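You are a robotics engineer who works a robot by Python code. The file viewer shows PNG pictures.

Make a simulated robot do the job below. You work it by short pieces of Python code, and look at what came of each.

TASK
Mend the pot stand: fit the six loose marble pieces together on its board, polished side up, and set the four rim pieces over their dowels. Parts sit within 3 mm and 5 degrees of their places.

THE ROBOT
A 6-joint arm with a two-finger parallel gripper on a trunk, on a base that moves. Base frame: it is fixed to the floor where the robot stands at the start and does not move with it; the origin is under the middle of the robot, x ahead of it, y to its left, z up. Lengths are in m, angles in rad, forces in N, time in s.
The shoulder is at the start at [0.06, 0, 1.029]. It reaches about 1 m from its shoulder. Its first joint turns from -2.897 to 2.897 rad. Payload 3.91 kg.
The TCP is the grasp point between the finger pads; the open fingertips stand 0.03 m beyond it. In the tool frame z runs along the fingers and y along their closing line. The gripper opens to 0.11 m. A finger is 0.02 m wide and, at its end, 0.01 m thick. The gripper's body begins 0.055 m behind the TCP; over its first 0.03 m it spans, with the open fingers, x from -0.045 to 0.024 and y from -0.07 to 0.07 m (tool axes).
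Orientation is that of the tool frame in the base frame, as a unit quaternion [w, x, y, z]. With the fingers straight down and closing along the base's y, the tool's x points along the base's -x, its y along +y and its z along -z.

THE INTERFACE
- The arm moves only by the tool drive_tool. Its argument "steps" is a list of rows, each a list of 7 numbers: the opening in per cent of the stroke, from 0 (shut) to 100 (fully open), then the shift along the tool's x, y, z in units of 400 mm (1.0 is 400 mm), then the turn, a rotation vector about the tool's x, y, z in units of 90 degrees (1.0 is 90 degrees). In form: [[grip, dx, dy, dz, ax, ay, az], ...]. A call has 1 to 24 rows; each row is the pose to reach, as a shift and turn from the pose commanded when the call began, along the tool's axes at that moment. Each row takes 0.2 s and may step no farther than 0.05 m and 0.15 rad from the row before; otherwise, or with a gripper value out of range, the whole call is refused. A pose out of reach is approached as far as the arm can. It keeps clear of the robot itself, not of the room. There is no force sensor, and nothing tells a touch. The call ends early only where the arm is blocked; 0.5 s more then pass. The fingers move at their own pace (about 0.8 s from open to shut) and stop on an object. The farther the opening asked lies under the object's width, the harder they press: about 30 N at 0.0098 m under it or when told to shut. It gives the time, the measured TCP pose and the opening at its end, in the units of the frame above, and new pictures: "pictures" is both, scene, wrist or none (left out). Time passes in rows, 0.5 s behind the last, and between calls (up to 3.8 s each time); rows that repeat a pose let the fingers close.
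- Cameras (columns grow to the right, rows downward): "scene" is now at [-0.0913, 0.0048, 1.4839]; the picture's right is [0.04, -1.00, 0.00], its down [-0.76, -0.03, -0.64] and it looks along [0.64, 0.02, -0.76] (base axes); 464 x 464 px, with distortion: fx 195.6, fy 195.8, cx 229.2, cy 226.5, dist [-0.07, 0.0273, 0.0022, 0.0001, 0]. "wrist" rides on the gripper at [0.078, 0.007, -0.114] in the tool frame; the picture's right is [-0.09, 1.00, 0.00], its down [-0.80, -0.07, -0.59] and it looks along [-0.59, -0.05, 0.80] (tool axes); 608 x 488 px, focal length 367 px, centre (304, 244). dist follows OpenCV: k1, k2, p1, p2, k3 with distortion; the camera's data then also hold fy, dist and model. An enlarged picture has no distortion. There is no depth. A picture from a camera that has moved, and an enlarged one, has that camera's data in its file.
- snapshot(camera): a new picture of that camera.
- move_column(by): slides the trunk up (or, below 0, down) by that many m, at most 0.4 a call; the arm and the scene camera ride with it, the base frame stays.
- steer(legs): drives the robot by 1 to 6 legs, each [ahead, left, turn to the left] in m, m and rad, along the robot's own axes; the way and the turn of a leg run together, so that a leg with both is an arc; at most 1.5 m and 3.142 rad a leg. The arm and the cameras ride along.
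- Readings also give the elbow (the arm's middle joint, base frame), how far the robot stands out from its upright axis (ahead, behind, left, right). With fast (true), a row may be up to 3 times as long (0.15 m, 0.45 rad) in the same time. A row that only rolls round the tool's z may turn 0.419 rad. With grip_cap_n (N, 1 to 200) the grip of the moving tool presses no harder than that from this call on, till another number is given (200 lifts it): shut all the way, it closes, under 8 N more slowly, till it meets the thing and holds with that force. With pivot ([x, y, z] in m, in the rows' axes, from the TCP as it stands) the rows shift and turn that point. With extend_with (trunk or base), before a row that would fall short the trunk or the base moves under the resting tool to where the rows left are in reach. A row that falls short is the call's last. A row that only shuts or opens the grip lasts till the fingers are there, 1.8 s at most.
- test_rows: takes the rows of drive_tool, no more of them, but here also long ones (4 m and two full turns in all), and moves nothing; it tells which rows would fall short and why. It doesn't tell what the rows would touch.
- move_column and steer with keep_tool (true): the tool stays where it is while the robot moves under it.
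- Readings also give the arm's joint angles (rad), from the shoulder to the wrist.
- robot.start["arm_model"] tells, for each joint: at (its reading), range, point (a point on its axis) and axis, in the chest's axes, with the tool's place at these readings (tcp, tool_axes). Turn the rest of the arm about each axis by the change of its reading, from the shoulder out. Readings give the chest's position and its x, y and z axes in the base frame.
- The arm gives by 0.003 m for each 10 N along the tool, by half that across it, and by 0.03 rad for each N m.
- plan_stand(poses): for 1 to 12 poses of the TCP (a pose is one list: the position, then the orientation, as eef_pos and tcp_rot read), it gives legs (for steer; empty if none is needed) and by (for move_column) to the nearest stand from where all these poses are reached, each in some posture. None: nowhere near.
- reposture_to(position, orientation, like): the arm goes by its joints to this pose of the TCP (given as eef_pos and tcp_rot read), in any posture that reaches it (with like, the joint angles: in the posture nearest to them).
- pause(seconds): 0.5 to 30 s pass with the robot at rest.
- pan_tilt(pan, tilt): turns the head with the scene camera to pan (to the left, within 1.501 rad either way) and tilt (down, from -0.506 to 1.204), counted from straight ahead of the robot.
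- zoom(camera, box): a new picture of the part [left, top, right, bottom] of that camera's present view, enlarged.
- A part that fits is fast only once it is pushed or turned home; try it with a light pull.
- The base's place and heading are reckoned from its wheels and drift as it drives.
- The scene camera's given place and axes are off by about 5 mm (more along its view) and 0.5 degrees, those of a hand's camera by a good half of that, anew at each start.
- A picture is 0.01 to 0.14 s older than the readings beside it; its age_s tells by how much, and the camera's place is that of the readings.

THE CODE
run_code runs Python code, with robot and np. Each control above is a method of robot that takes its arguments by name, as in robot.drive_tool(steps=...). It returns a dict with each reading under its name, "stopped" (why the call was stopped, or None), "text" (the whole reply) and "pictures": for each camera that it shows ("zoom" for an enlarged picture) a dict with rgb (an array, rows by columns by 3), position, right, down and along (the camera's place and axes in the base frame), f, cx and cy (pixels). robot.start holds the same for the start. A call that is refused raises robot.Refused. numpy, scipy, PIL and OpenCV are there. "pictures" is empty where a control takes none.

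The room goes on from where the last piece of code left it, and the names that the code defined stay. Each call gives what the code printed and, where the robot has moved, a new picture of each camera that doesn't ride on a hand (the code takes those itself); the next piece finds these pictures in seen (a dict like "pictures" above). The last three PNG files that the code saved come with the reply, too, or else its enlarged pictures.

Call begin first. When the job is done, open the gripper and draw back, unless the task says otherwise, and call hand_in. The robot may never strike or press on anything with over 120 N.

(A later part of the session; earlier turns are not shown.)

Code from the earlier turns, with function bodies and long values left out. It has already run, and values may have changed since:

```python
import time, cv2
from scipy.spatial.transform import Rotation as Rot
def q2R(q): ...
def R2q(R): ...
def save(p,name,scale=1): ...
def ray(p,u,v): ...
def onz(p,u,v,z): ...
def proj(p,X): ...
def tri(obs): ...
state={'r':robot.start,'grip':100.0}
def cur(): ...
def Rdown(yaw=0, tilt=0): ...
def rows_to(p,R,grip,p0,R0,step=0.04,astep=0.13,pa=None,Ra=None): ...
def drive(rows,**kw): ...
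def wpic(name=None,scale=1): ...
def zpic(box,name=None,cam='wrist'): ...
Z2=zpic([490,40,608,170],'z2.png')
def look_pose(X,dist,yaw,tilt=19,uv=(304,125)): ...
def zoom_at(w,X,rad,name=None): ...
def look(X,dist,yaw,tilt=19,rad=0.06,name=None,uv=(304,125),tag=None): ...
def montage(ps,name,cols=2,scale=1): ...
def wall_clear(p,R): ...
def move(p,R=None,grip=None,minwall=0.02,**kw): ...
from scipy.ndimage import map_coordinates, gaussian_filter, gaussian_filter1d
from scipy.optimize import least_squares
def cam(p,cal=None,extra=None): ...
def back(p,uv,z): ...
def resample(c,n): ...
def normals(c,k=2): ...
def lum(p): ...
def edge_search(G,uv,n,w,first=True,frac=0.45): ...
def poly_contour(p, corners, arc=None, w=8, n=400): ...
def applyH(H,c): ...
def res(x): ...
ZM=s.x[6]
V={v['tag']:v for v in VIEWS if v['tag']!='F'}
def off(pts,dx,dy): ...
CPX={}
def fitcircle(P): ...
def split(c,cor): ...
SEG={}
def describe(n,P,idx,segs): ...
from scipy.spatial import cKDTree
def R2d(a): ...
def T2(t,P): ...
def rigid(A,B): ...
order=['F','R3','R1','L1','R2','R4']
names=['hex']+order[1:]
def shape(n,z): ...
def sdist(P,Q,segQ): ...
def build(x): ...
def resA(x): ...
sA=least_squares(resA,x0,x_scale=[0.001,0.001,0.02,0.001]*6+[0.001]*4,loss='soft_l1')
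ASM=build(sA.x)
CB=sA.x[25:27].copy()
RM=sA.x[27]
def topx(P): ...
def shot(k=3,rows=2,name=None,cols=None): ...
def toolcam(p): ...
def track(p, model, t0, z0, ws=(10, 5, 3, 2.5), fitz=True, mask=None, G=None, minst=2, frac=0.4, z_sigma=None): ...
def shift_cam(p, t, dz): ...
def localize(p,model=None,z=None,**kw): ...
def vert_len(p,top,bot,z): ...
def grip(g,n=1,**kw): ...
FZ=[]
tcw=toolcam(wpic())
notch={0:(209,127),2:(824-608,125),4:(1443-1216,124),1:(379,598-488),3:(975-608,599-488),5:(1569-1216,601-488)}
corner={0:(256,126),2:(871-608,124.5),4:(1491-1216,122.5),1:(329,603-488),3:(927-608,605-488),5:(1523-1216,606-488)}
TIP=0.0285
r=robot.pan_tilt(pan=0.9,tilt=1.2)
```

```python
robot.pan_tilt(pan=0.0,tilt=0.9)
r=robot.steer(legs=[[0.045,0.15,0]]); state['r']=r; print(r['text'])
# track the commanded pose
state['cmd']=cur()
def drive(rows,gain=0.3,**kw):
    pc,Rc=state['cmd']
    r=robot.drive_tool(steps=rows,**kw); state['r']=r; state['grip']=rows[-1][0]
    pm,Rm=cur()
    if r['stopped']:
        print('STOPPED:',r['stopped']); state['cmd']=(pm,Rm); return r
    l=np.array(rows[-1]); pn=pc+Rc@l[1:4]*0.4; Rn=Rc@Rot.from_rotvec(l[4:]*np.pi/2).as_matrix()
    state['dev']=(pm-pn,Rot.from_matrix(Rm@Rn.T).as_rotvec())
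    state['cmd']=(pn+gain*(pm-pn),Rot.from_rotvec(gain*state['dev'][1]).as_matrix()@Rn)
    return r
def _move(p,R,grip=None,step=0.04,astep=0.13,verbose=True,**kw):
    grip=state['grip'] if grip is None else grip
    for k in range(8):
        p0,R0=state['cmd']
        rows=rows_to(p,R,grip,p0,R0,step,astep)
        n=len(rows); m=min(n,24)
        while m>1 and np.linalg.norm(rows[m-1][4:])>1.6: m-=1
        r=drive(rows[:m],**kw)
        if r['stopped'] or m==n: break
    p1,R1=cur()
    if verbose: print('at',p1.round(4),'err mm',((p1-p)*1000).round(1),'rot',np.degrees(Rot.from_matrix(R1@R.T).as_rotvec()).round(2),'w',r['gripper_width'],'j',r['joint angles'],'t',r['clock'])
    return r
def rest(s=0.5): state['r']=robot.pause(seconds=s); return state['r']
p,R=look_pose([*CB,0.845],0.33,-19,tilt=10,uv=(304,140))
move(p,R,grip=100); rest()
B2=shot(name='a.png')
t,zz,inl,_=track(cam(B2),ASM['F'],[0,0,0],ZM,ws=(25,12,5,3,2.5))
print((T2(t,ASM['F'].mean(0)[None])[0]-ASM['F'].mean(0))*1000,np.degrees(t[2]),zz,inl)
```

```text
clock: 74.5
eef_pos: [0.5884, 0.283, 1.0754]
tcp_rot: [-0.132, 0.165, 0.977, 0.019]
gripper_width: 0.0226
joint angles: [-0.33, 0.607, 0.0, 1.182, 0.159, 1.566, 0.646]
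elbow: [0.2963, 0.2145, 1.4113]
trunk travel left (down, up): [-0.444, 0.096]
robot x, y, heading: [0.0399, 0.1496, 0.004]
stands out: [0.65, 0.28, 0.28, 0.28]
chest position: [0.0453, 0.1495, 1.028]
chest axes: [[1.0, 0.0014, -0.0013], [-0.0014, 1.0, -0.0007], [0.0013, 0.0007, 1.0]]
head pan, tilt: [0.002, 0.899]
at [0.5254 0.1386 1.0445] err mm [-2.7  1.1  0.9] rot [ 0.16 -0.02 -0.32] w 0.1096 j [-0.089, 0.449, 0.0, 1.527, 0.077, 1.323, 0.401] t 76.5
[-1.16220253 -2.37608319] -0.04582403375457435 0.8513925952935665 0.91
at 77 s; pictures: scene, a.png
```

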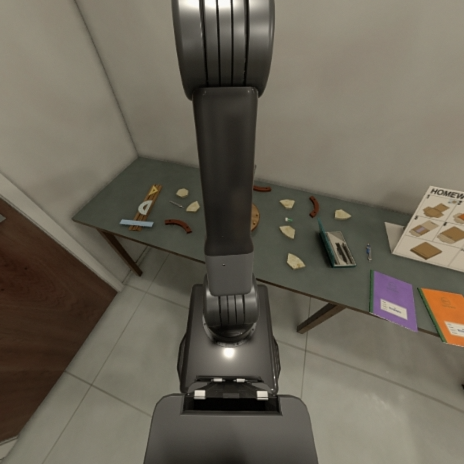

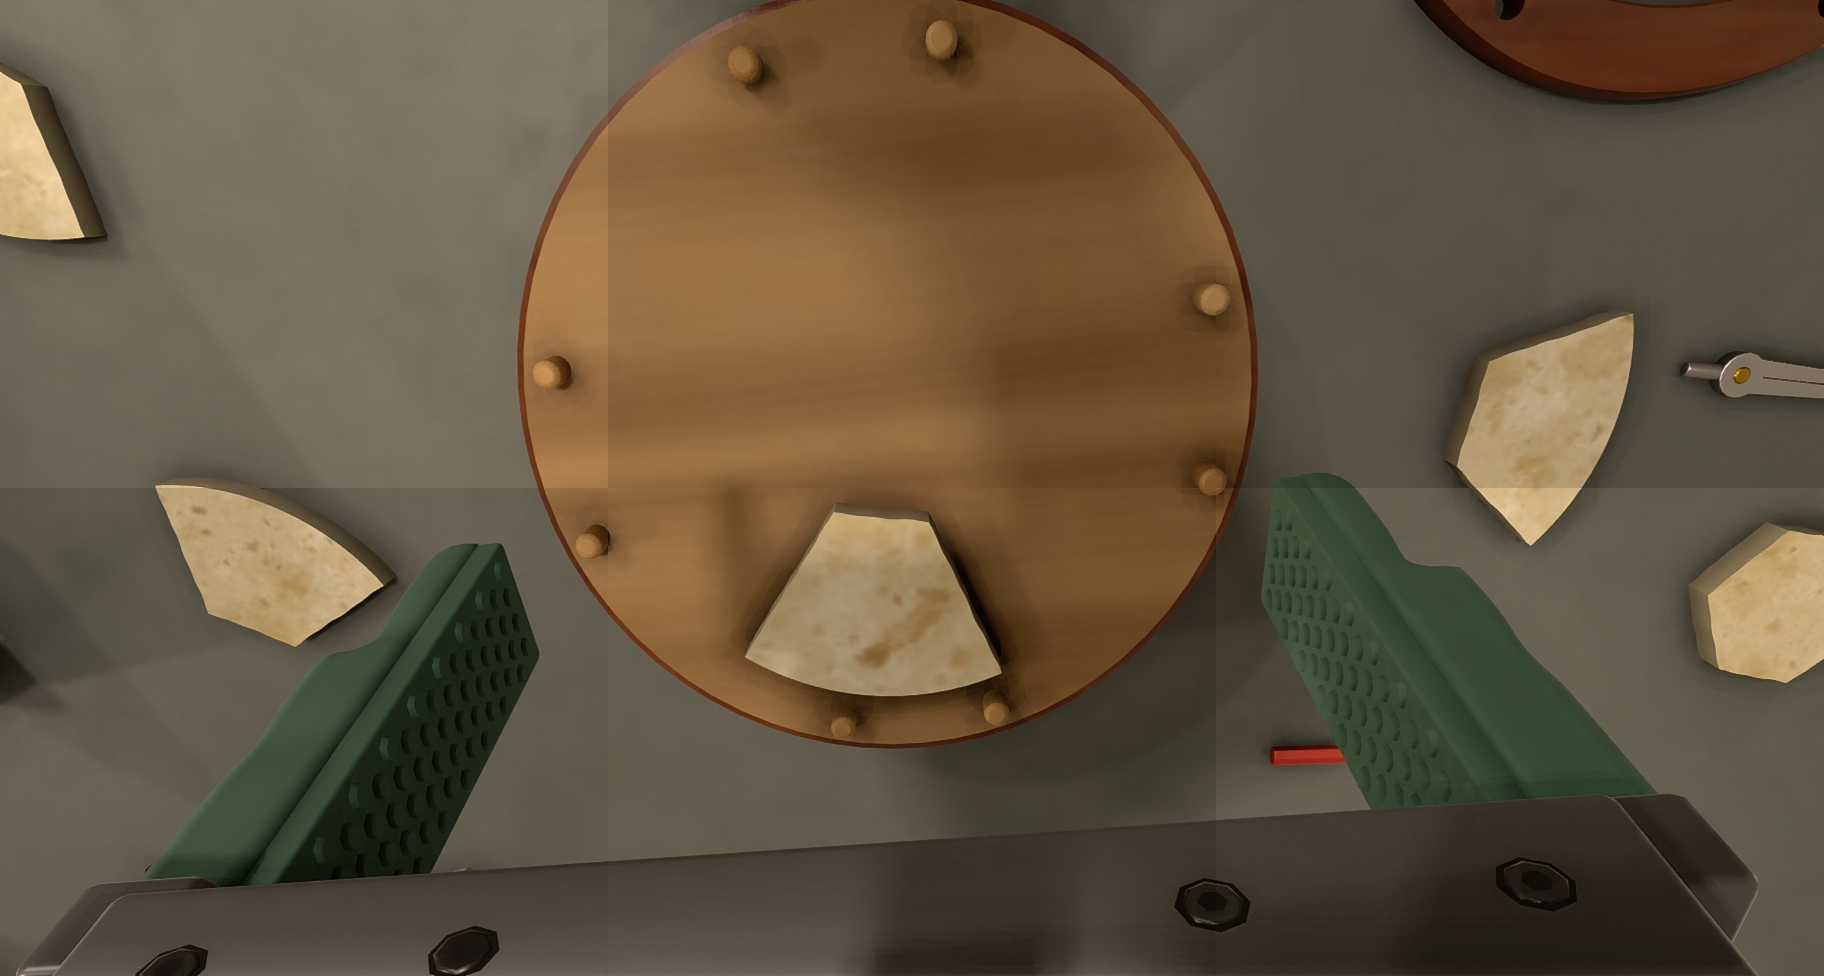

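```python
_shot=shot
def shot(k=3,rows=2,name=None,cols=None):
    p=_shot(k,rows,None,cols); w=wpic()['rgb'].astype(float); out=p['rgb']
    big=cv2.resize(w,(608*k,488*k),interpolation=cv2.INTER_LINEAR)
    for j in range(rows):
        for i in (range(k) if cols is None else cols):
            sl=(slice(488*j,488*(j+1)),slice(608*i,608*(i+1)))
            t=out[sl].astype(float); b=big[sl]
            ts=cv2.resize(t,(76,61),interpolation=cv2.INTER_AREA); bs=cv2.resize(b,(76,61),interpolation=cv2.INTER_AREA)
            ok=(bs.max(2)<225)
            g=[np.median(bs[...,c][ok]/(ts[...,c][ok]+1e-3)) for c in range(3)]
            out[sl]=np.clip(t*np.array(g)*0.85,0,255).astype(np.uint8)
    if name: save(p,name)
    return p
def toolpose(p):
    # tool pose that belongs to the (calibrated, maybe shifted) camera of picture p
    tc=toolcam(p); Mt=np.stack([tc['right'],tc['down'],tc['along']],1); M=np.stack([p['right'],p['down'],p['along']],1)
    R=M@Mt.T; U,_,Vt=np.linalg.svd(R); R=U@Vt
    return p['position']-R@tc['position'],R
def rel(pc_,p_des,R_des,step=0.02,grip=None,rep=0,**kw):
    pt,Rt=toolpose(pc_)
    d=Rt.T@(p_des-pt); dR=Rt.T@R_des
    p0,R0=state['cmd']
    print('rel move mm',((p_des-pt)*1000).round(2),'deg',np.degrees(Rot.from_matrix(R_des@Rt.T).as_rotvec()).round(2))
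    r=move(p0+R0@d,R0@dR,grip=grip,step=step,verbose=False,**kw); rest(); return r
def occl(p):
    a=p['rgb'].astype(int); g=((a[...,1]>a[...,0]*1.12+2)).astype(np.uint8)
    g=cv2.morphologyEx(g,cv2.MORPH_OPEN,np.ones((5,5),np.uint8)); g=cv2.dilate(g,np.ones((15,15),np.uint8))
    H,W=g.shape; uu,vv=np.meshgrid(np.arange(W),np.arange(H))
    ub=(uu-p['cx'])/p['f']*366.7+304; vb=(vv-p['cy'])/p['f']*366.7+244
    g[vb>298.5-0.0625*ub-3]=1
    def m(c):
        i=np.clip(c.round().astype(int),0,[W-1,H-1]); return g[i[:,1],i[:,0]]==0
    return m
def inv2(t): return np.r_[-R2d(-t[2])@t[:2],-t[2]]
def comp2(a,b): return np.r_[T2(a,b[None,:2])[0],a[2]+b[2]]
ZT=0.7725; THK=0.0108
# pose of each piece on the table: maps the assembled outline onto the table
TAB={n:rigid(ASM[n],back(cam(V[n]),CPX[n],sA.x[4*i+3])[:,:2]) for i,n in enumerate(names)}
def centroid(P):
    x,y=P.T; x1,y1=np.roll(x,-1),np.roll(y,-1); c=x*y1-x1*y; return np.array([((x+x1)*c).sum(),((y+y1)*c).sum()])/(3*c.sum())
GR={}
for n in order[1:]:
    P=ASM[n]; e=P[SEG[n][1][0]]; a,b=e[0],e[-1]; tdir=(b-a)/np.linalg.norm(b-a); u=np.array([tdir[1],-tdir[0]])
    if u@(centroid(P)-CB)<0: u=-u
    lat=lambda q:(q-CB)@tdir
    l=0.5*(lat((a+b)/2)+0)
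    rin=((e-CB)@u)[abs((e-CB)@tdir-l)<0.01].min()
    GR[n]=dict(c=CB+tdir*l+u*(rin+RM)/2,u=u,w=RM-rin)
    print(n,'inner edge lat',round(lat(a)*1e3,1),round(lat(b)*1e3,1),'com lat',round(lat(centroid(P))*1e3,1),'w',round((RM-rin)*1e3,1),'dir',np.degrees(np.arctan2(u[1],u[0])).round(1),'table dir',np.degrees(np.arctan2(u[1],u[0])+TAB[n][2]).round(1),T2(TAB[n],GR[n]['c'][None]).round(3))
P=ASM['hex']; e2=P[SEG['hex'][1][2]]; e5=P[SEG['hex'][1][5]]
d2=e2[-1]-e2[0]; d5=e5[0]-e5[-1]; td=d2/np.linalg.norm(d2)+d5/np.linalg.norm(d5); td/=np.linalg.norm(td); u=np.array([td[1],-td[0]])
if u@(e2.mean(0)-e5.mean(0))<0: u=-u
cc=centroid(P); print('hex lat',(e2[[0,-1]]-cc)@td*1e3,(e5[[0,-1]]-cc)@td*1e3)
GR['hex']=dict(c=(e2.mean(0)+e5.mean(0))/2,u=u,w=(e2.mean(0)-e5.mean(0))@u)
n='hex'; print(GR[n],'dir',np.degrees(np.arctan2(u[1],u[0])).round(1),'table dir',np.degrees(np.arctan2(u[1],u[0])+TAB[n][2]).round(1),T2(TAB[n],GR[n]['c'][None]).round(3))
```

```text
R3 inner edge lat -11.1 19.2 com lat 5.5 w 56.5 dir 24.5 table dir -3.8 [[ 0.668 -0.146]]
R1 inner edge lat -11.5 23.7 com lat 7.2 w 52.9 dir 81.3 table dir -52.5 [[ 0.333 -0.114]]
L1 inner edge lat -21.7 14.6 com lat -5.3 w 51.2 dir 153.1 table dir 61.1 [[0.633 0.338]]
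R2 inner edge lat -19.1 14.1 com lat -2.5 w 53.0 dir -149.5 table dir -228.5 [[ 0.493 -0.114]]
R4 inner edge lat -21.5 11.5 com lat -5.9 w 57.6 dir -83.6 table dir -167.1 [[ 0.604 -0.404]]
hex lat [-13.44094642  16.17021884] [ 19.43915865 -13.91119534]
{'c': array([0.5276582 , 0.13423825]), 'u': array([0.88514972, 0.46530632]), 'w': np.float64(0.05714520273484714)} dir 27.7 table dir 22.1 [[0.744 0.41 ]]
at 77 s; pictures: none, as the robot has not moved
```

```python
def gp(w): return float(np.clip(w/0.11*100,0,100))
def grasp_pose(n,t,ztop,dz,side):
    g=GR[n]; c=T2(t,g['c'][None])[0]; yaw=np.degrees(np.arctan2(g['u'][1],g['u'][0])+t[2])+90*side
    return np.r_[c,ztop+dz+TIP],Rdown(yaw,0)
def see_piece(n,t,z,ws=(16,8,4,3,2.5),name=None,rad=0.058):
    w=wpic(); X=np.r_[T2(t,ASM[n].mean(0)[None])[0],z]
    zp=zoom_at(w,X,rad); c=cam(zp)
    t2,z2,inl,uv=track(c,ASM[n],t,z,ws=ws,mask=occl(zp))
    print(n,'moved mm',((T2(t2,ASM[n].mean(0)[None])[0]-X[:2])*1000).round(2),'deg',np.degrees(t2[2]-t[2]).round(2),'z',round(z2,4),'inl',round(inl,2))
    im=zp['rgb'].copy()
    for u,v in uv[::2]: cv2.circle(im,(int(round(u)),int(round(v))),0,(255,0,0),-1)
    c['ov']=im
    if name: save(im,name)
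    return c,t2,z2,inl
def in_tool(c,t,z,n):
    pt,Rt=toolpose(c); X=Rt.T@(np.r_[T2(t,GR[n]['c'][None])[0],z]-pt); u=Rt.T@np.r_[R2d(t[2])@GR[n]['u'],0]
    print('  grasp point in tool mm',(X*1000).round(2),'overlap',round((TIP-X[2])*1000,2),'ang',np.degrees(np.arctan(u[0]/u[1])).round(2),'tilt',np.degrees(Rt[:2,2]).round(2))
    return X
def yaw_of(R): return np.degrees(np.arctan2(R[1,1],R[0,1]))-90
def travel(p,yaw,zsafe=0.95,grip=None,step=0.04):
    # up, across (turning the way that joint 7 allows), down
    p0,R0=state['cmd']; p=np.array(p,float)
    y0=yaw_of(R0); az=lambda q:np.degrees(np.arctan2(q[1]-0.15,q[0]-0.105))
    wrap=lambda a:(a+180)%360-180
    y0=az(p0)+wrap(y0-az(p0)); y1=az(p)+wrap(yaw-az(p))
    assert abs(y1-az(p))<165,('joint 7',y1-az(p))
    zt=max(zsafe,p[2])
    if p0[2]<zt-0.003: move([p0[0],p0[1],zt],R0,step=0.03,verbose=False); p0=state['cmd'][0]
    k=int(np.ceil(abs(y1-y0)/120+1e-6)); q=np.r_[p[:2],zt]
    for i in range(1,k+1): move(p0+(q-p0)*i/k,Rdown(y0+(y1-y0)*i/k),grip=grip,step=step,verbose=(i==k))
    if p[2]<zt-1e-4: move(p,Rdown(y1),step=0.025)
    rest()
n='hex'; side=1
p,R=grasp_pose(n,TAB[n],ZT,0.04,side)
travel(p,yaw_of(R),grip=gp(0.082))
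c,t,z,inl=see_piece(n,TAB[n],ZT,name='a.png'); in_tool(c,t,z,n)
wpic('w.png');
```

```text
at [0.7415 0.41   0.9513] err mm [-2.2 -0.1  1.3] rot [0.   0.   0.32] w 0.0817 j [-0.48, 1.04, 0.0, 0.77, 0.0, 1.33, -1.482] t 82.2
at [0.7433 0.4119 0.8397] err mm [-0.4  1.8 -1.3] rot [ 0.19 -0.13  0.22] w 0.0817 j [-0.478, 1.176, 0.0, 0.819, 0.002, 1.141, -1.48] t 83.6
hex moved mm [-0.95 -2.59] deg 0.02 z 0.7741 inl 1.0
  grasp point in tool mm [ 2.11  2.66 67.13] overlap -38.63 ang -0.19 tilt [0.12 0.22]
at 84 s; pictures: scene, a.png, w.png
```

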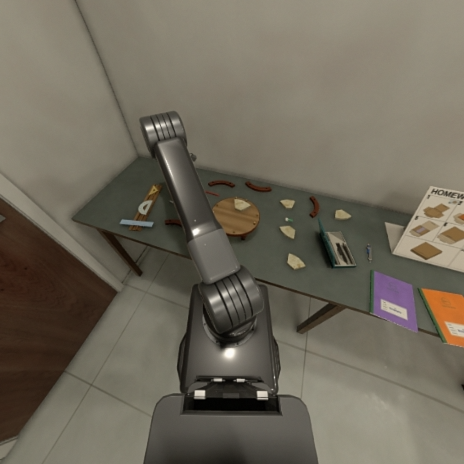

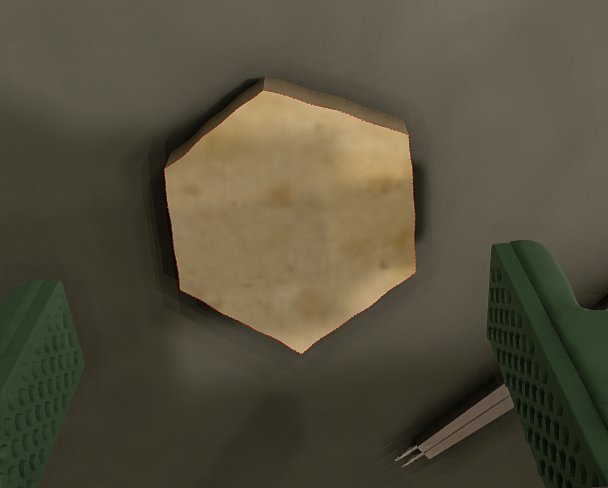

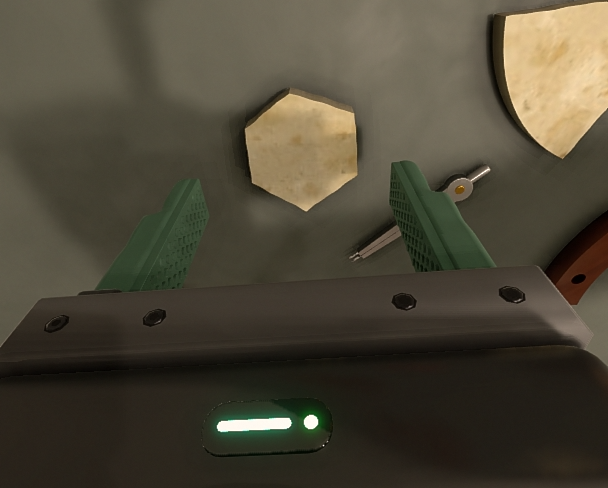

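```python
rel(c,*grasp_pose(n,t,z,0.003,side))
c,t,z,inl=see_piece(n,t,z); in_tool(c,t,z,n)
rel(c,*grasp_pose(n,t,z,-0.0075,side),step=0.006)
c,t,z,inl=see_piece(n,t,z); in_tool(c,t,z,n); a=c['ov']
r=grip(0,grip_cap_n=25); rest(); print(state['r']['gripper_width'])
c,t,z,inl=see_piece(n,t,z); in_tool(c,t,z,n)
montage([a,c['ov']],'a.png')
```

```text
rel move mm [ -1.52  -2.7  -35.64] deg [-0.22  0.12 -0.19]
hex moved mm [ 0.37 -0.66] deg -0.07 z 0.7734 inl 0.99
  grasp point in tool mm [ 1.   -0.93 32.62] overlap -4.12 ang 0.15 tilt [-0.07 -0.23]
rel move mm [  1.19  -0.71 -11.61] deg [ 0.23 -0.07  0.15]
hex moved mm [0.77 0.67] deg 0.06 z 0.7739 inl 0.99
  grasp point in tool mm [-0.22  0.27 18.96] overlap 9.54 ang 0.16 tilt [ 0.05 -0.26]
0.0567
hex moved mm [-0.19  0.53] deg -0.01 z 0.773 inl 0.72
  grasp point in tool mm [-0.78 -0.13 19.01] overlap 9.49 ang 0.14 tilt [-0.18  0.03]
at 89 s; pictures: scene, a.png
```

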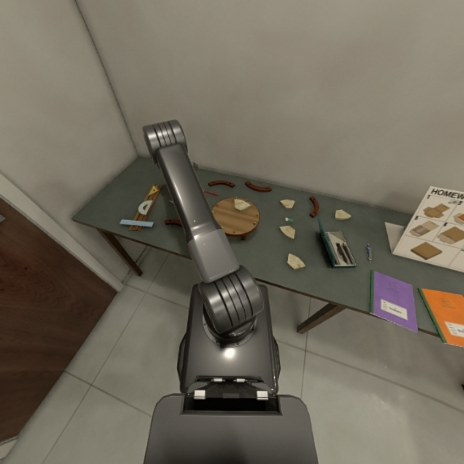

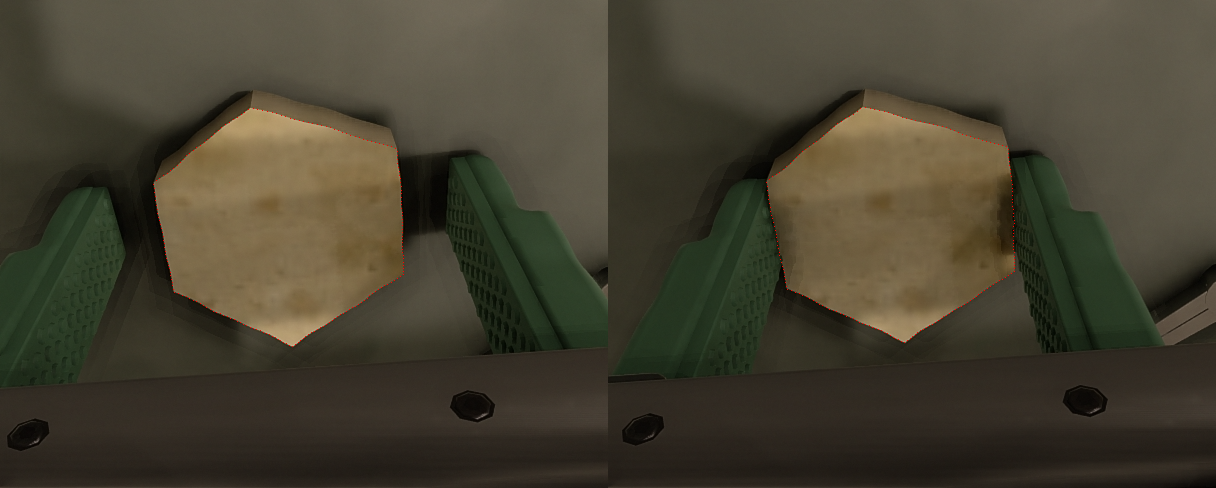

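```python
HOLD={}
def set_hold(c,t,z,n):
    pt,Rt=toolpose(c); Rp=np.eye(3); Rp[:2,:2]=R2d(t[2]); mc=centroid(ASM[n])
    HOLD.update(n=n,R=Rt.T@Rp,p=Rt.T@(np.r_[T2(t,mc[None])[0],z]-pt),mc=mc)
def hold_pts(H=None):
    H=HOLD if H is None else H
    return np.c_[ASM[H['n']]-H['mc'],np.zeros(len(ASM[H['n']]))]@H['R'].T+H['p']
def track_hold(p,ws=(8,4,3,2.5),tilt_sigma=0.01,G=None,quiet=False):
    tc=toolcam(p) if 'istool' not in p else p
    G=gaussian_filter(lum(p),0.7) if G is None else G; m=occl(p); H0=dict(HOLD)
    def mk(x):
        H=dict(H0); H['p']=H0['p']+x[:3]; H['R']=Rot.from_rotvec(x[3:]).as_matrix()@H0['R']; return H
    x=np.zeros(6)
    for w in ws:
        c=proj(tc,hold_pts(mk(x))); nn=normals(c); o,st=edge_search(G,c,nn,w,frac=0.4); ok=(st>2)&m(c); tgt=c+nn*o[:,None]
        f=lambda y:np.r_[np.sum((proj(tc,hold_pts(mk(y)))-tgt)*nn,1)[ok],y[3:5]/tilt_sigma*0.2]
        s=least_squares(f,x,x_scale=[1e-3]*3+[0.02]*3,loss='cauchy',f_scale=max(0.3,w/6)); x=s.x
    inl=np.mean(abs(s.fun[:-2])<0.6)*ok.mean(); HOLD.update(mk(x))
    if not quiet: print('hold: change mm',(x[:3]*1000).round(2),'deg',np.degrees(x[3:]).round(2),'p',(HOLD['p']*1000).round(2),'tilt',np.degrees(HOLD['R'][:2,2]).round(2),'inl',round(inl,2))
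    return proj(tc,hold_pts())
def hand_zoom():
    return zpic([304-135,175-108.4,304+135,175+108.4])
def draw(p,cs,name=None,cols=((255,0,0),(0,90,255),(0,255,0))):
    im=p['rgb'].copy()
    for i,uv in enumerate(cs):
        for u,v in uv[::2]: cv2.circle(im,(int(round(u)),int(round(v))),0,cols[min(i,len(cols)-1)],-1)
    if name: save(im,name)
    return im
set_hold(c,t,z,n)
hz=hand_zoom(); uv=track_hold(hz)
p0,R0=state['cmd']; move(p0+[0,0,0.03],R0,step=0.01); rest()
hz=hand_zoom(); uv=track_hold(hz); a=draw(hz,[uv])
def place_pose(t,ztop):
    # tool pose that puts the held piece at 2d pose t (relative to its place), top at ztop
    Rp=np.eye(3); Rp[:2,:2]=R2d(t[2]); R=Rp@HOLD['R'].T
    return np.r_[T2(t,HOLD['mc'][None])[0],ztop]-R@HOLD['p'],R
LOC0=np.array([-0.0015,-0.002,0])
p,R=place_pose(LOC0+[-0.003,0.002,0],ZM+0.025)
travel(p,yaw_of(R),zsafe=0.93,step=0.03)
P1=shot(); uv=track_hold(P1)
draw(P1,[uv],'a.png')
```

```text
hold: change mm [-0.07  0.    0.08] deg [-0.1  -0.07 -0.03] p [-2.8  -0.02 19.1 ] tilt [-0.02  0.06] inl 0.74
at [0.7442 0.4071 0.8217] err mm [ 0.5  0.4 -1.1] rot [ 0.13  0.07 -0.07] w 0.0567 j [-0.473, 1.203, 0.0, 0.819, 0.002, 1.122, -1.48] t 89.9
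hold: change mm [-0.01  0.01  0.02] deg [-0.01 -0.02 -0.  ] p [-2.810e+00 -1.000e-02  1.912e+01] tilt [-0.    0.05] inl 0.66
at [0.524  0.1335 0.9286] err mm [ 0.5  0.1 -1.4] rot [ 0.14 -0.22 -0.23] w 0.0567 j [-0.112, 0.567, 0.0, 1.766, 0.005, 0.805, -1.939] t 94.6
at [0.5252 0.1326 0.8944] err mm [ 1.7 -0.8 -0.5] rot [ 0.26 -0.02  0.34] w 0.0567 j [-0.11, 0.639, 0.0, 1.785, 0.005, 0.716, -1.951] t 95.5
hold: change mm [ 0.    0.02 -0.02] deg [-0.02  0.06  0.  ] p [-2.81  0.02 19.1 ] tilt [-0.06  0.02] inl 0.57
at 96 s; pictures: scene, a.png
```

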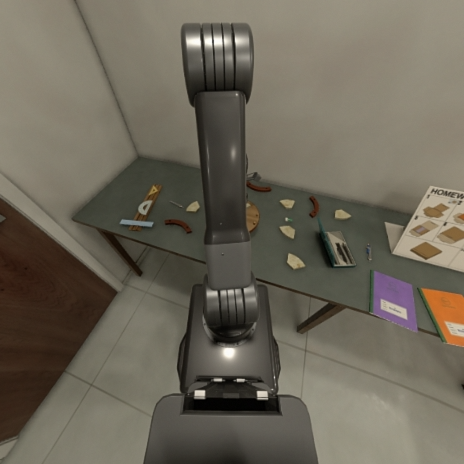

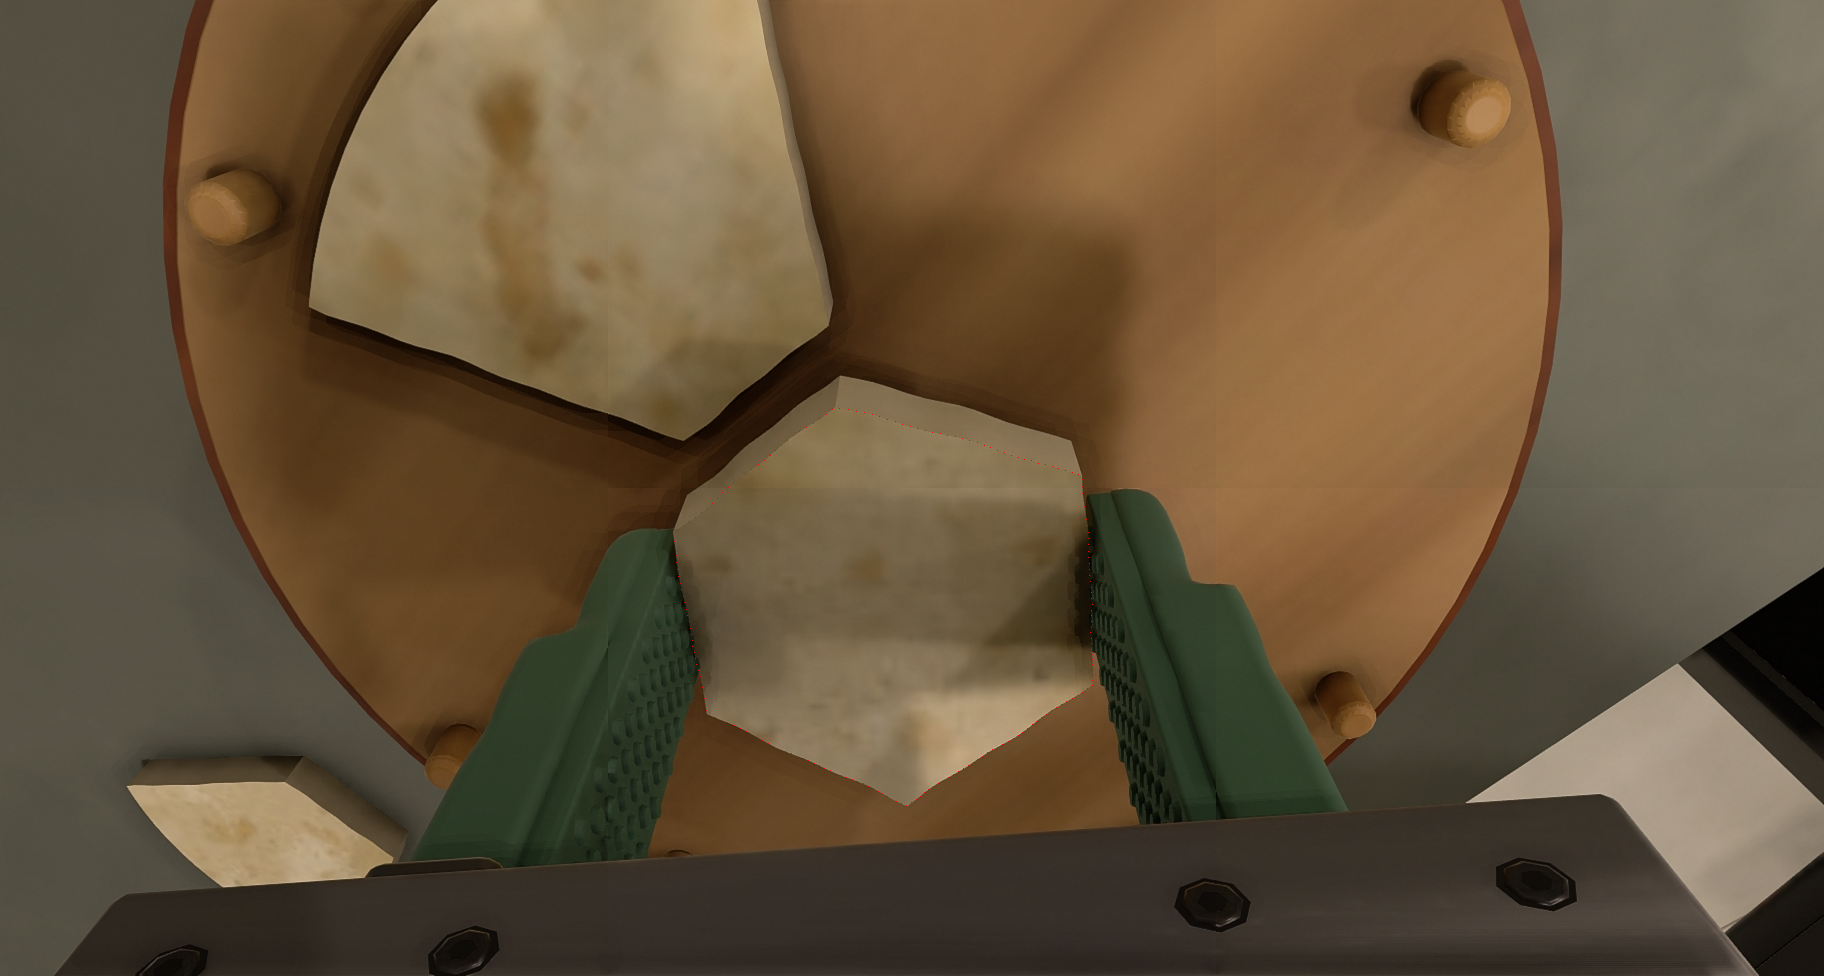

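```python
PLACED={'F':np.zeros(3)}
def locate(P,refs=None,held=True,ws=(24,12,6,4,3,2.5),G=None,verbose=True,t0=None):
    refs=list(PLACED) if refs is None else refs
    c=cam(P); G=gaussian_filter(lum(P),0.7) if G is None else G; m0=occl(P)
    hm=np.zeros(G.shape,np.uint8)
    if held:
        tc=toolcam(P); top=hold_pts(); bot=top-HOLD['R'][:,2]*HOLD.get('h',THK)
        for a in np.linspace(0,1,6): cv2.fillPoly(hm,[proj(tc,top*a+bot*(1-a)).round().astype(np.int32)],1)
        hm=cv2.dilate(hm,np.ones((9,9),np.uint8))
    def m(cc):
        i=np.clip(cc.round().astype(int),0,[G.shape[1]-1,G.shape[0]-1]); return m0(cc)&(hm[i[:,1],i[:,0]]==0)
    models=[T2(PLACED[n],ASM[n])-CB for n in refs]
    x=np.r_[LOC0[:2] if t0 is None else t0[:2],0,ZM]
    Pf=lambda y,M:np.c_[M@R2d(y[2]).T+CB+y[:2],np.full(len(M),y[3])]
    for w in ws:
        Ms=[];Ts=[];Ns=[]
        for M in models:
            cc=proj(c,Pf(x,M)); nn=normals(cc); o,st=edge_search(G,cc,nn,w,frac=0.4); ok=(st>2)&m(cc)
            Ms.append(M[ok]);Ts.append((cc+nn*o[:,None])[ok]);Ns.append(nn[ok])
        Ms,Ts,Ns=map(np.vstack,(Ms,Ts,Ns))
        f=lambda y:np.r_[np.sum((proj(c,Pf(y,Ms))-Ts)*Ns,1),(y[3]-ZM)/(0.002 if w<=12 else 1e-4)*0.3]
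        s=least_squares(f,x,x_scale=[1e-3,1e-3,0.02,1e-3],loss='cauchy',f_scale=max(0.3,w/6)); x=s.x
    ninl=int(np.sum(abs(s.fun)<0.6))
    if verbose: print('loc: shift',(x[:2]*1000).round(2),'deg',np.degrees(x[2]).round(2),'dz',round((x[3]-ZM)*1000,2),'inl',ninl,'of',len(Ms))
    t=np.r_[CB+x[:2]-R2d(x[2])@CB,x[2]]
    q=shift_cam(c,t,x[3]-ZM); q['ninl']=ninl; q['nall']=len(Ms); q['uv']=proj(c,Pf(x,Ms))
    return q
def held_err(c):
    pt,Rt=toolpose(c); X=pt+Rt@HOLD['p']; Rp=Rt@HOLD['R']
    W=(hold_pts()@Rt.T+pt)
    gaps={}
    for k in PLACED:
        Q=T2(PLACED[k],ASM[k]); d,j=cKDTree(resample(Q,2000)).query(W[:,:2])
        if d.min()<0.006:
            sd=np.array([-cv2.pointPolygonTest((Q*1e4).astype('f4'),tuple((w[:2]*1e4).tolist()),True)/1e4 for w in W[d<0.006]])
            gaps[k]=round(sd.min()*1000,2)
    e=np.r_[X[:2]-HOLD['mc'],X[2]-ZM]; ang=np.arctan2(Rp[1,0],Rp[0,0])
    print('  held: off mm',(e*1000).round(2),'deg',np.degrees(ang).round(2),'tilt',np.degrees(Rp[:2,2]).round(2),'gaps',gaps,'tip above marble',round((pt[2]-TIP-ZM)*1000,2))
    return e,ang,gaps
def measure(name=None,refs=None):
    P=shot(); G=gaussian_filter(lum(P),0.7); uv=track_hold(P,ws=(4,3,2.5),G=G); c=locate(P,refs,G=G); c['err']=held_err(c)
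    c['ov']=draw(P,[uv,c['uv']],name); return c
c=locate(P1); held_err(c)
uF=GR['R3']['u']*0+(CB-centroid(ASM['F']))/np.linalg.norm(CB-centroid(ASM['F']))
rel(c,*place_pose(np.r_[uF*0.002,0],ZM+0.014),step=0.006)
c=measure()
rel(c,*place_pose(np.r_[uF*0.0015,0],ZM+0.005),step=0.004)
c=measure('a.png')
```

```text
loc: shift [-1.81 -2.34] deg -0.01 dz -0.1 inl 296 of 296
  held: off mm [-2.65  1.48 24.62] deg 0.37 tilt [ 0.01 -0.12] gaps {'F': np.float64(3.59)} tip above marble 15.21
rel move mm [  0.87  -0.51 -10.61] deg [-0.12 -0.01 -0.37]
hold: change mm [ 0.01  0.   -0.02] deg [0.02 0.   0.01] p [-2.79  0.02 19.08] tilt [-0.06  0.05] inl 0.67
loc: shift [-1.28 -2.66] deg -0.11 dz -1.27 inl 308 of 308
  held: off mm [-1.45  1.61 14.83] deg -0.14 tilt [ 0.09 -0.18] gaps {'F': np.float64(2.6)} tip above marble 5.4
rel move mm [ 0.1  -0.84 -9.82] deg [-0.18 -0.09  0.14]
hold: change mm [ 0.01 -0.   -0.03] deg [-0.    0.02 -0.01] p [-2.78  0.02 19.06] tilt [-0.08  0.04] inl 0.75
loc: shift [-0.73 -2.33] deg -0.05 dz -0.16 inl 314 of 314
  held: off mm [-2.38  0.39  5.41] deg -0.12 tilt [-0.35  0.38] gaps {'F': np.float64(2.78)} tip above marble -4.01
at 99 s; pictures: scene, a.png
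```

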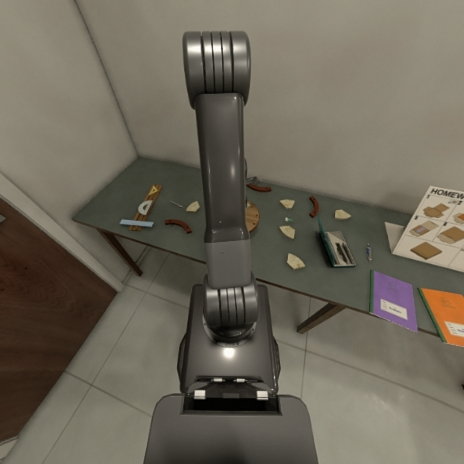

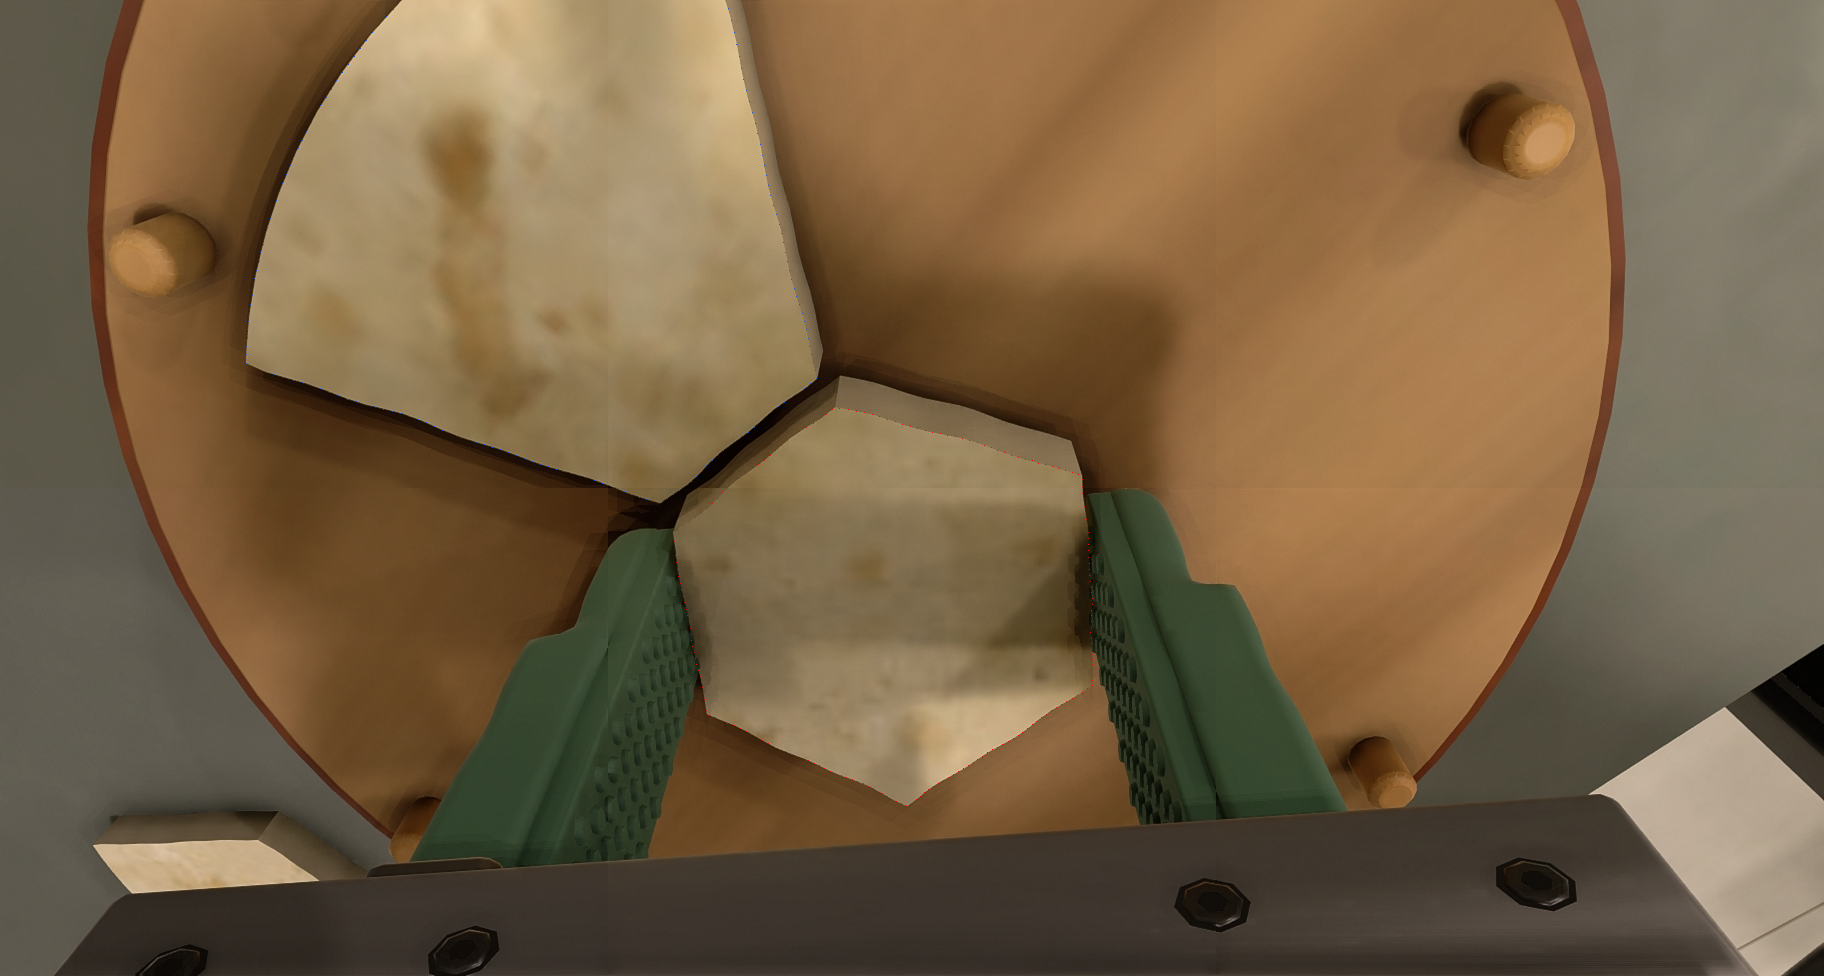

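```python
def nudge(d,rv=(0,0,0),rep=1,**kw):
    p0,R0=state['cmd']; R=Rot.from_rotvec(np.radians(rv)).as_matrix()@R0
    rows=rows_to(p0+np.array(d)/1000,R,state['grip'],p0,R0,step=0.003); rows+= [rows[-1]]*(rep-1)
    r=drive(rows,**kw); rest(); return r
def quick():
    P=shot(cols=[0,1]); G=gaussian_filter(lum(P),0.7); c=locate(P,G=G,verbose=False); held_err(c); print('     ',state['r']['joint angles'],state['r']['chest position'],state['r']['eef_pos']); return c
for d in [(0,0,0),(0,0,0),(0.5,0,0),(0.5,0,0),(0,0,-1),(0,0,-1),(0,-0.5,0)]:
    print(d); nudge(d); c=quick()
```

```text
(0, 0, 0)
  held: off mm [-2.38  0.39  5.4 ] deg -0.12 tilt [-0.34  0.39] gaps {'F': np.float64(2.77)} tip above marble -4.03
      [-0.112, 0.681, 0.0, 1.799, -0.01, 0.658, -1.927] [0.0439, 0.1506, 1.0281] [0.525, 0.1328, 0.8763]
(0, 0, 0)
  held: off mm [-2.38  0.38  5.41] deg -0.12 tilt [-0.34  0.39] gaps {'F': np.float64(2.78)} tip above marble -4.02
      [-0.112, 0.681, 0.0, 1.799, -0.01, 0.658, -1.927] [0.0439, 0.1506, 1.0281] [0.525, 0.1328, 0.8763]
(0.5, 0, 0)
  held: off mm [-0.94  0.49  5.07] deg -0.11 tilt [-0.3   0.36] gaps {'F': np.float64(1.66)} tip above marble -4.36
      [-0.112, 0.684, 0.0, 1.794, -0.01, 0.658, -1.927] [0.0439, 0.1506, 1.0281] [0.5267, 0.1314, 0.8748]
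(0.5, 0, 0)
  held: off mm [-0.96  0.48  5.06] deg -0.11 tilt [-0.3   0.36] gaps {'F': np.float64(1.67)} tip above marble -4.37
      [-0.112, 0.684, 0.0, 1.794, -0.01, 0.658, -1.927] [0.0439, 0.1506, 1.0281] [0.5267, 0.1314, 0.8748]
(0, 0, -1)
  held: off mm [-1.01 -0.44  3.99] deg -0.11 tilt [-0.35  0.35] gaps {'F': np.float64(1.18)} tip above marble -5.44
      [-0.11, 0.686, 0.0, 1.794, -0.01, 0.656, -1.93] [0.0439, 0.1506, 1.0281] [0.5256, 0.1307, 0.8743]
(0, 0, -1)
  held: off mm [-1.   -0.31  2.61] deg -0.12 tilt [-0.34  0.46] gaps {'F': np.float64(1.25)} tip above marble -6.81
      [-0.11, 0.689, 0.0, 1.796, -0.01, 0.653, -1.929] [0.0439, 0.1506, 1.0281] [0.5254, 0.1312, 0.8734]
(0, -0.5, 0)
  held: off mm [-0.97 -0.32  2.66] deg -0.12 tilt [-0.34  0.45] gaps {'F': np.float64(1.22)} tip above marble -6.77
      [-0.11, 0.689, 0.0, 1.796, -0.01, 0.653, -1.929] [0.0439, 0.1506, 1.0281] [0.5254, 0.1311, 0.8735]
at 105 s; pictures: scene, 269_zoom.png, 270_zoom.png, 271_zoom.png
```

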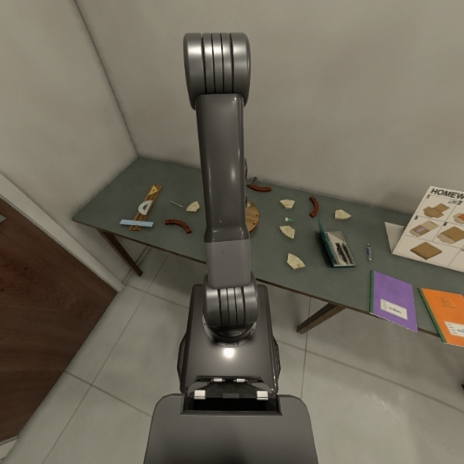

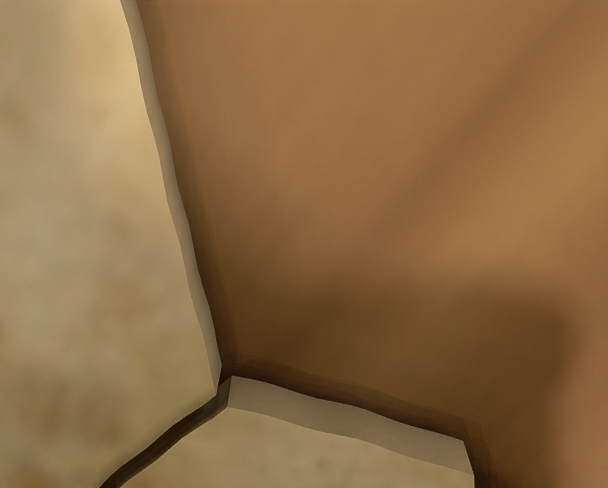

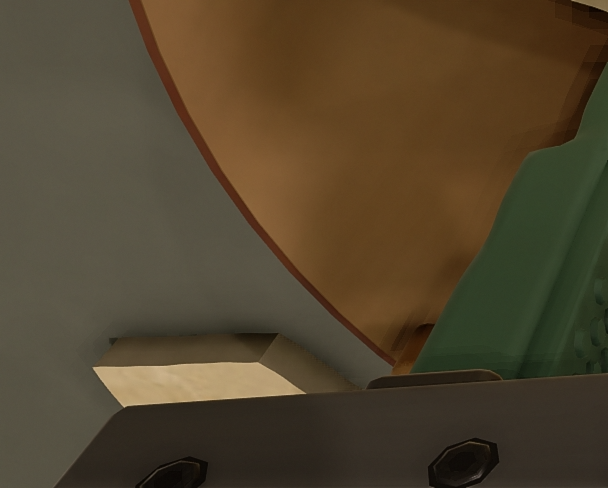

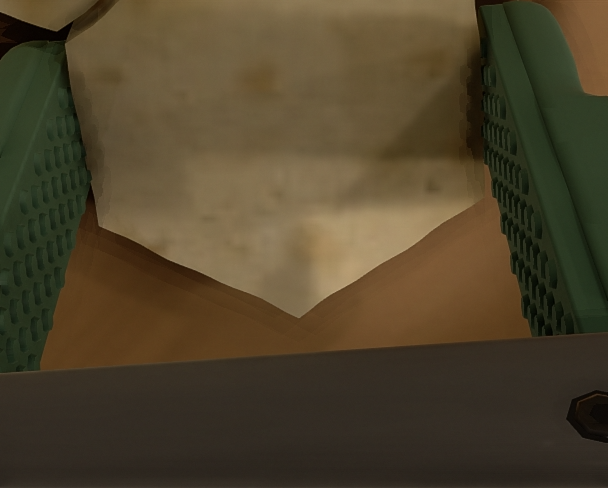

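```python
nudge((0.9,0.35,-1.2)); c=quick()
e,ang,gaps=held_err(c)
nudge((-e[0]*1000,-e[1]*1000,-e[2]*1000+0.1)); c=measure('a.png')
```

```text
held: off mm [ 0.01 -0.24  1.7 ] deg -0.12 tilt [-0.33  0.42] gaps {'F': np.float64(0.46)} tip above marble -7.73
      [-0.11, 0.693, 0.0, 1.792, -0.01, 0.653, -1.93] [0.0439, 0.1506, 1.0281] [0.5276, 0.1306, 0.8716]
  held: off mm [ 0.01 -0.24  1.7 ] deg -0.12 tilt [-0.33  0.42] gaps {'F': np.float64(0.46)} tip above marble -7.73
hold: change mm [-0.11  0.04  0.18] deg [ 0.19 -0.2   0.04] p [-2.89  0.06 19.24] tilt [0.12 0.23] inl 0.78
loc: shift [-0.3  -2.08] deg -0.04 dz -0.59 inl 264 of 263
  held: off mm [ 0.65 -0.03  0.19] deg -0.13 tilt [-0.38 -0.04] gaps {'F': np.float64(0.03)} tip above marble -9.06
at 107 s; pictures: scene, a.png
```

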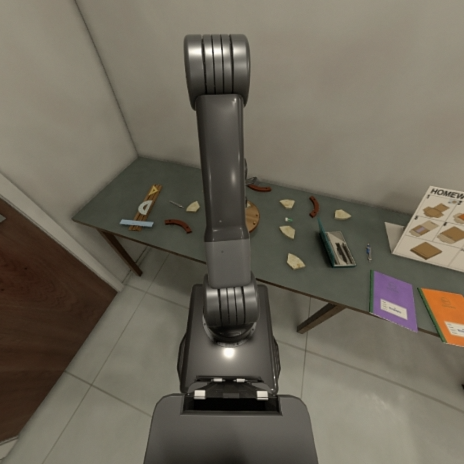

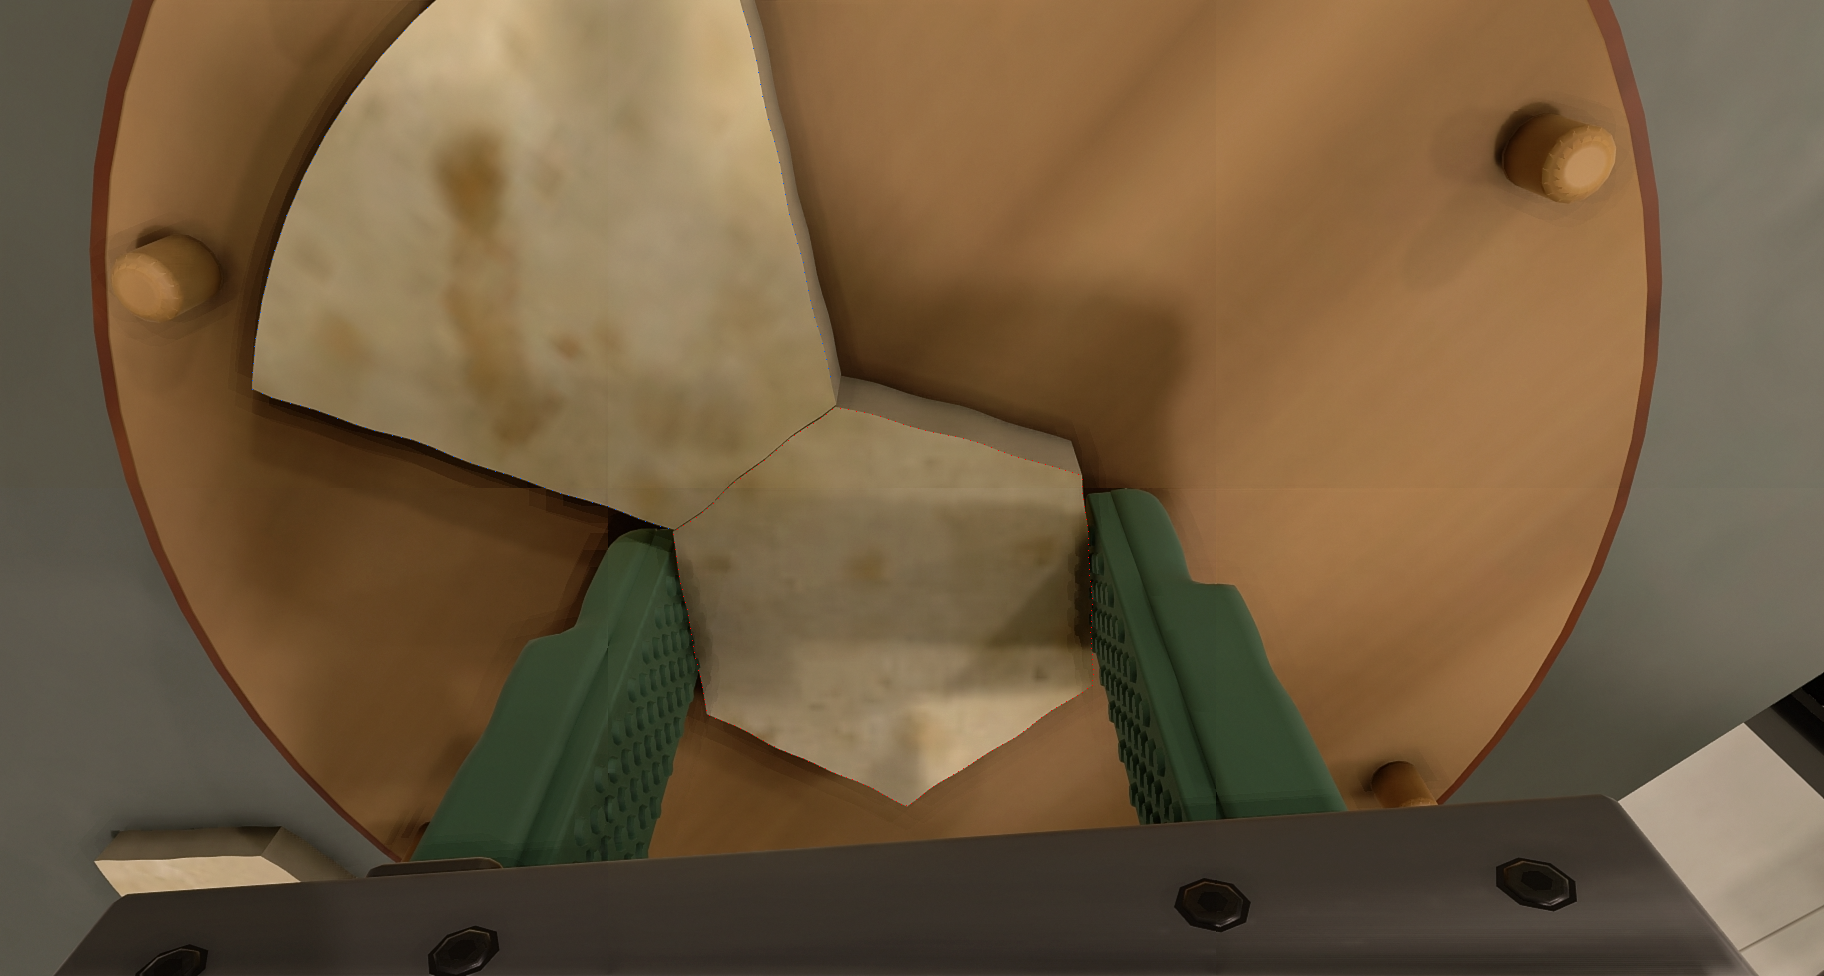

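```python
nudge((-0.7,0.1,0)); c=measure()
e,ang,gaps=c['err']
```

```text
hold: change mm [ 0.13 -0.05 -0.19] deg [-0.22  0.06 -0.06] p [-2.750e+00  1.000e-02  1.904e+01] tilt [0.06 0.01] inl 0.77
loc: shift [-0.42 -1.45] deg -0.0 dz 0.09 inl 266 of 266
  held: off mm [-0.64  0.04  0.47] deg -0.12 tilt [-0.2   0.07] gaps {'F': np.float64(1.15)} tip above marble -8.98
at 108 s; pictures: scene, 299_zoom.png, 300_zoom.png, 301_zoom.png
```

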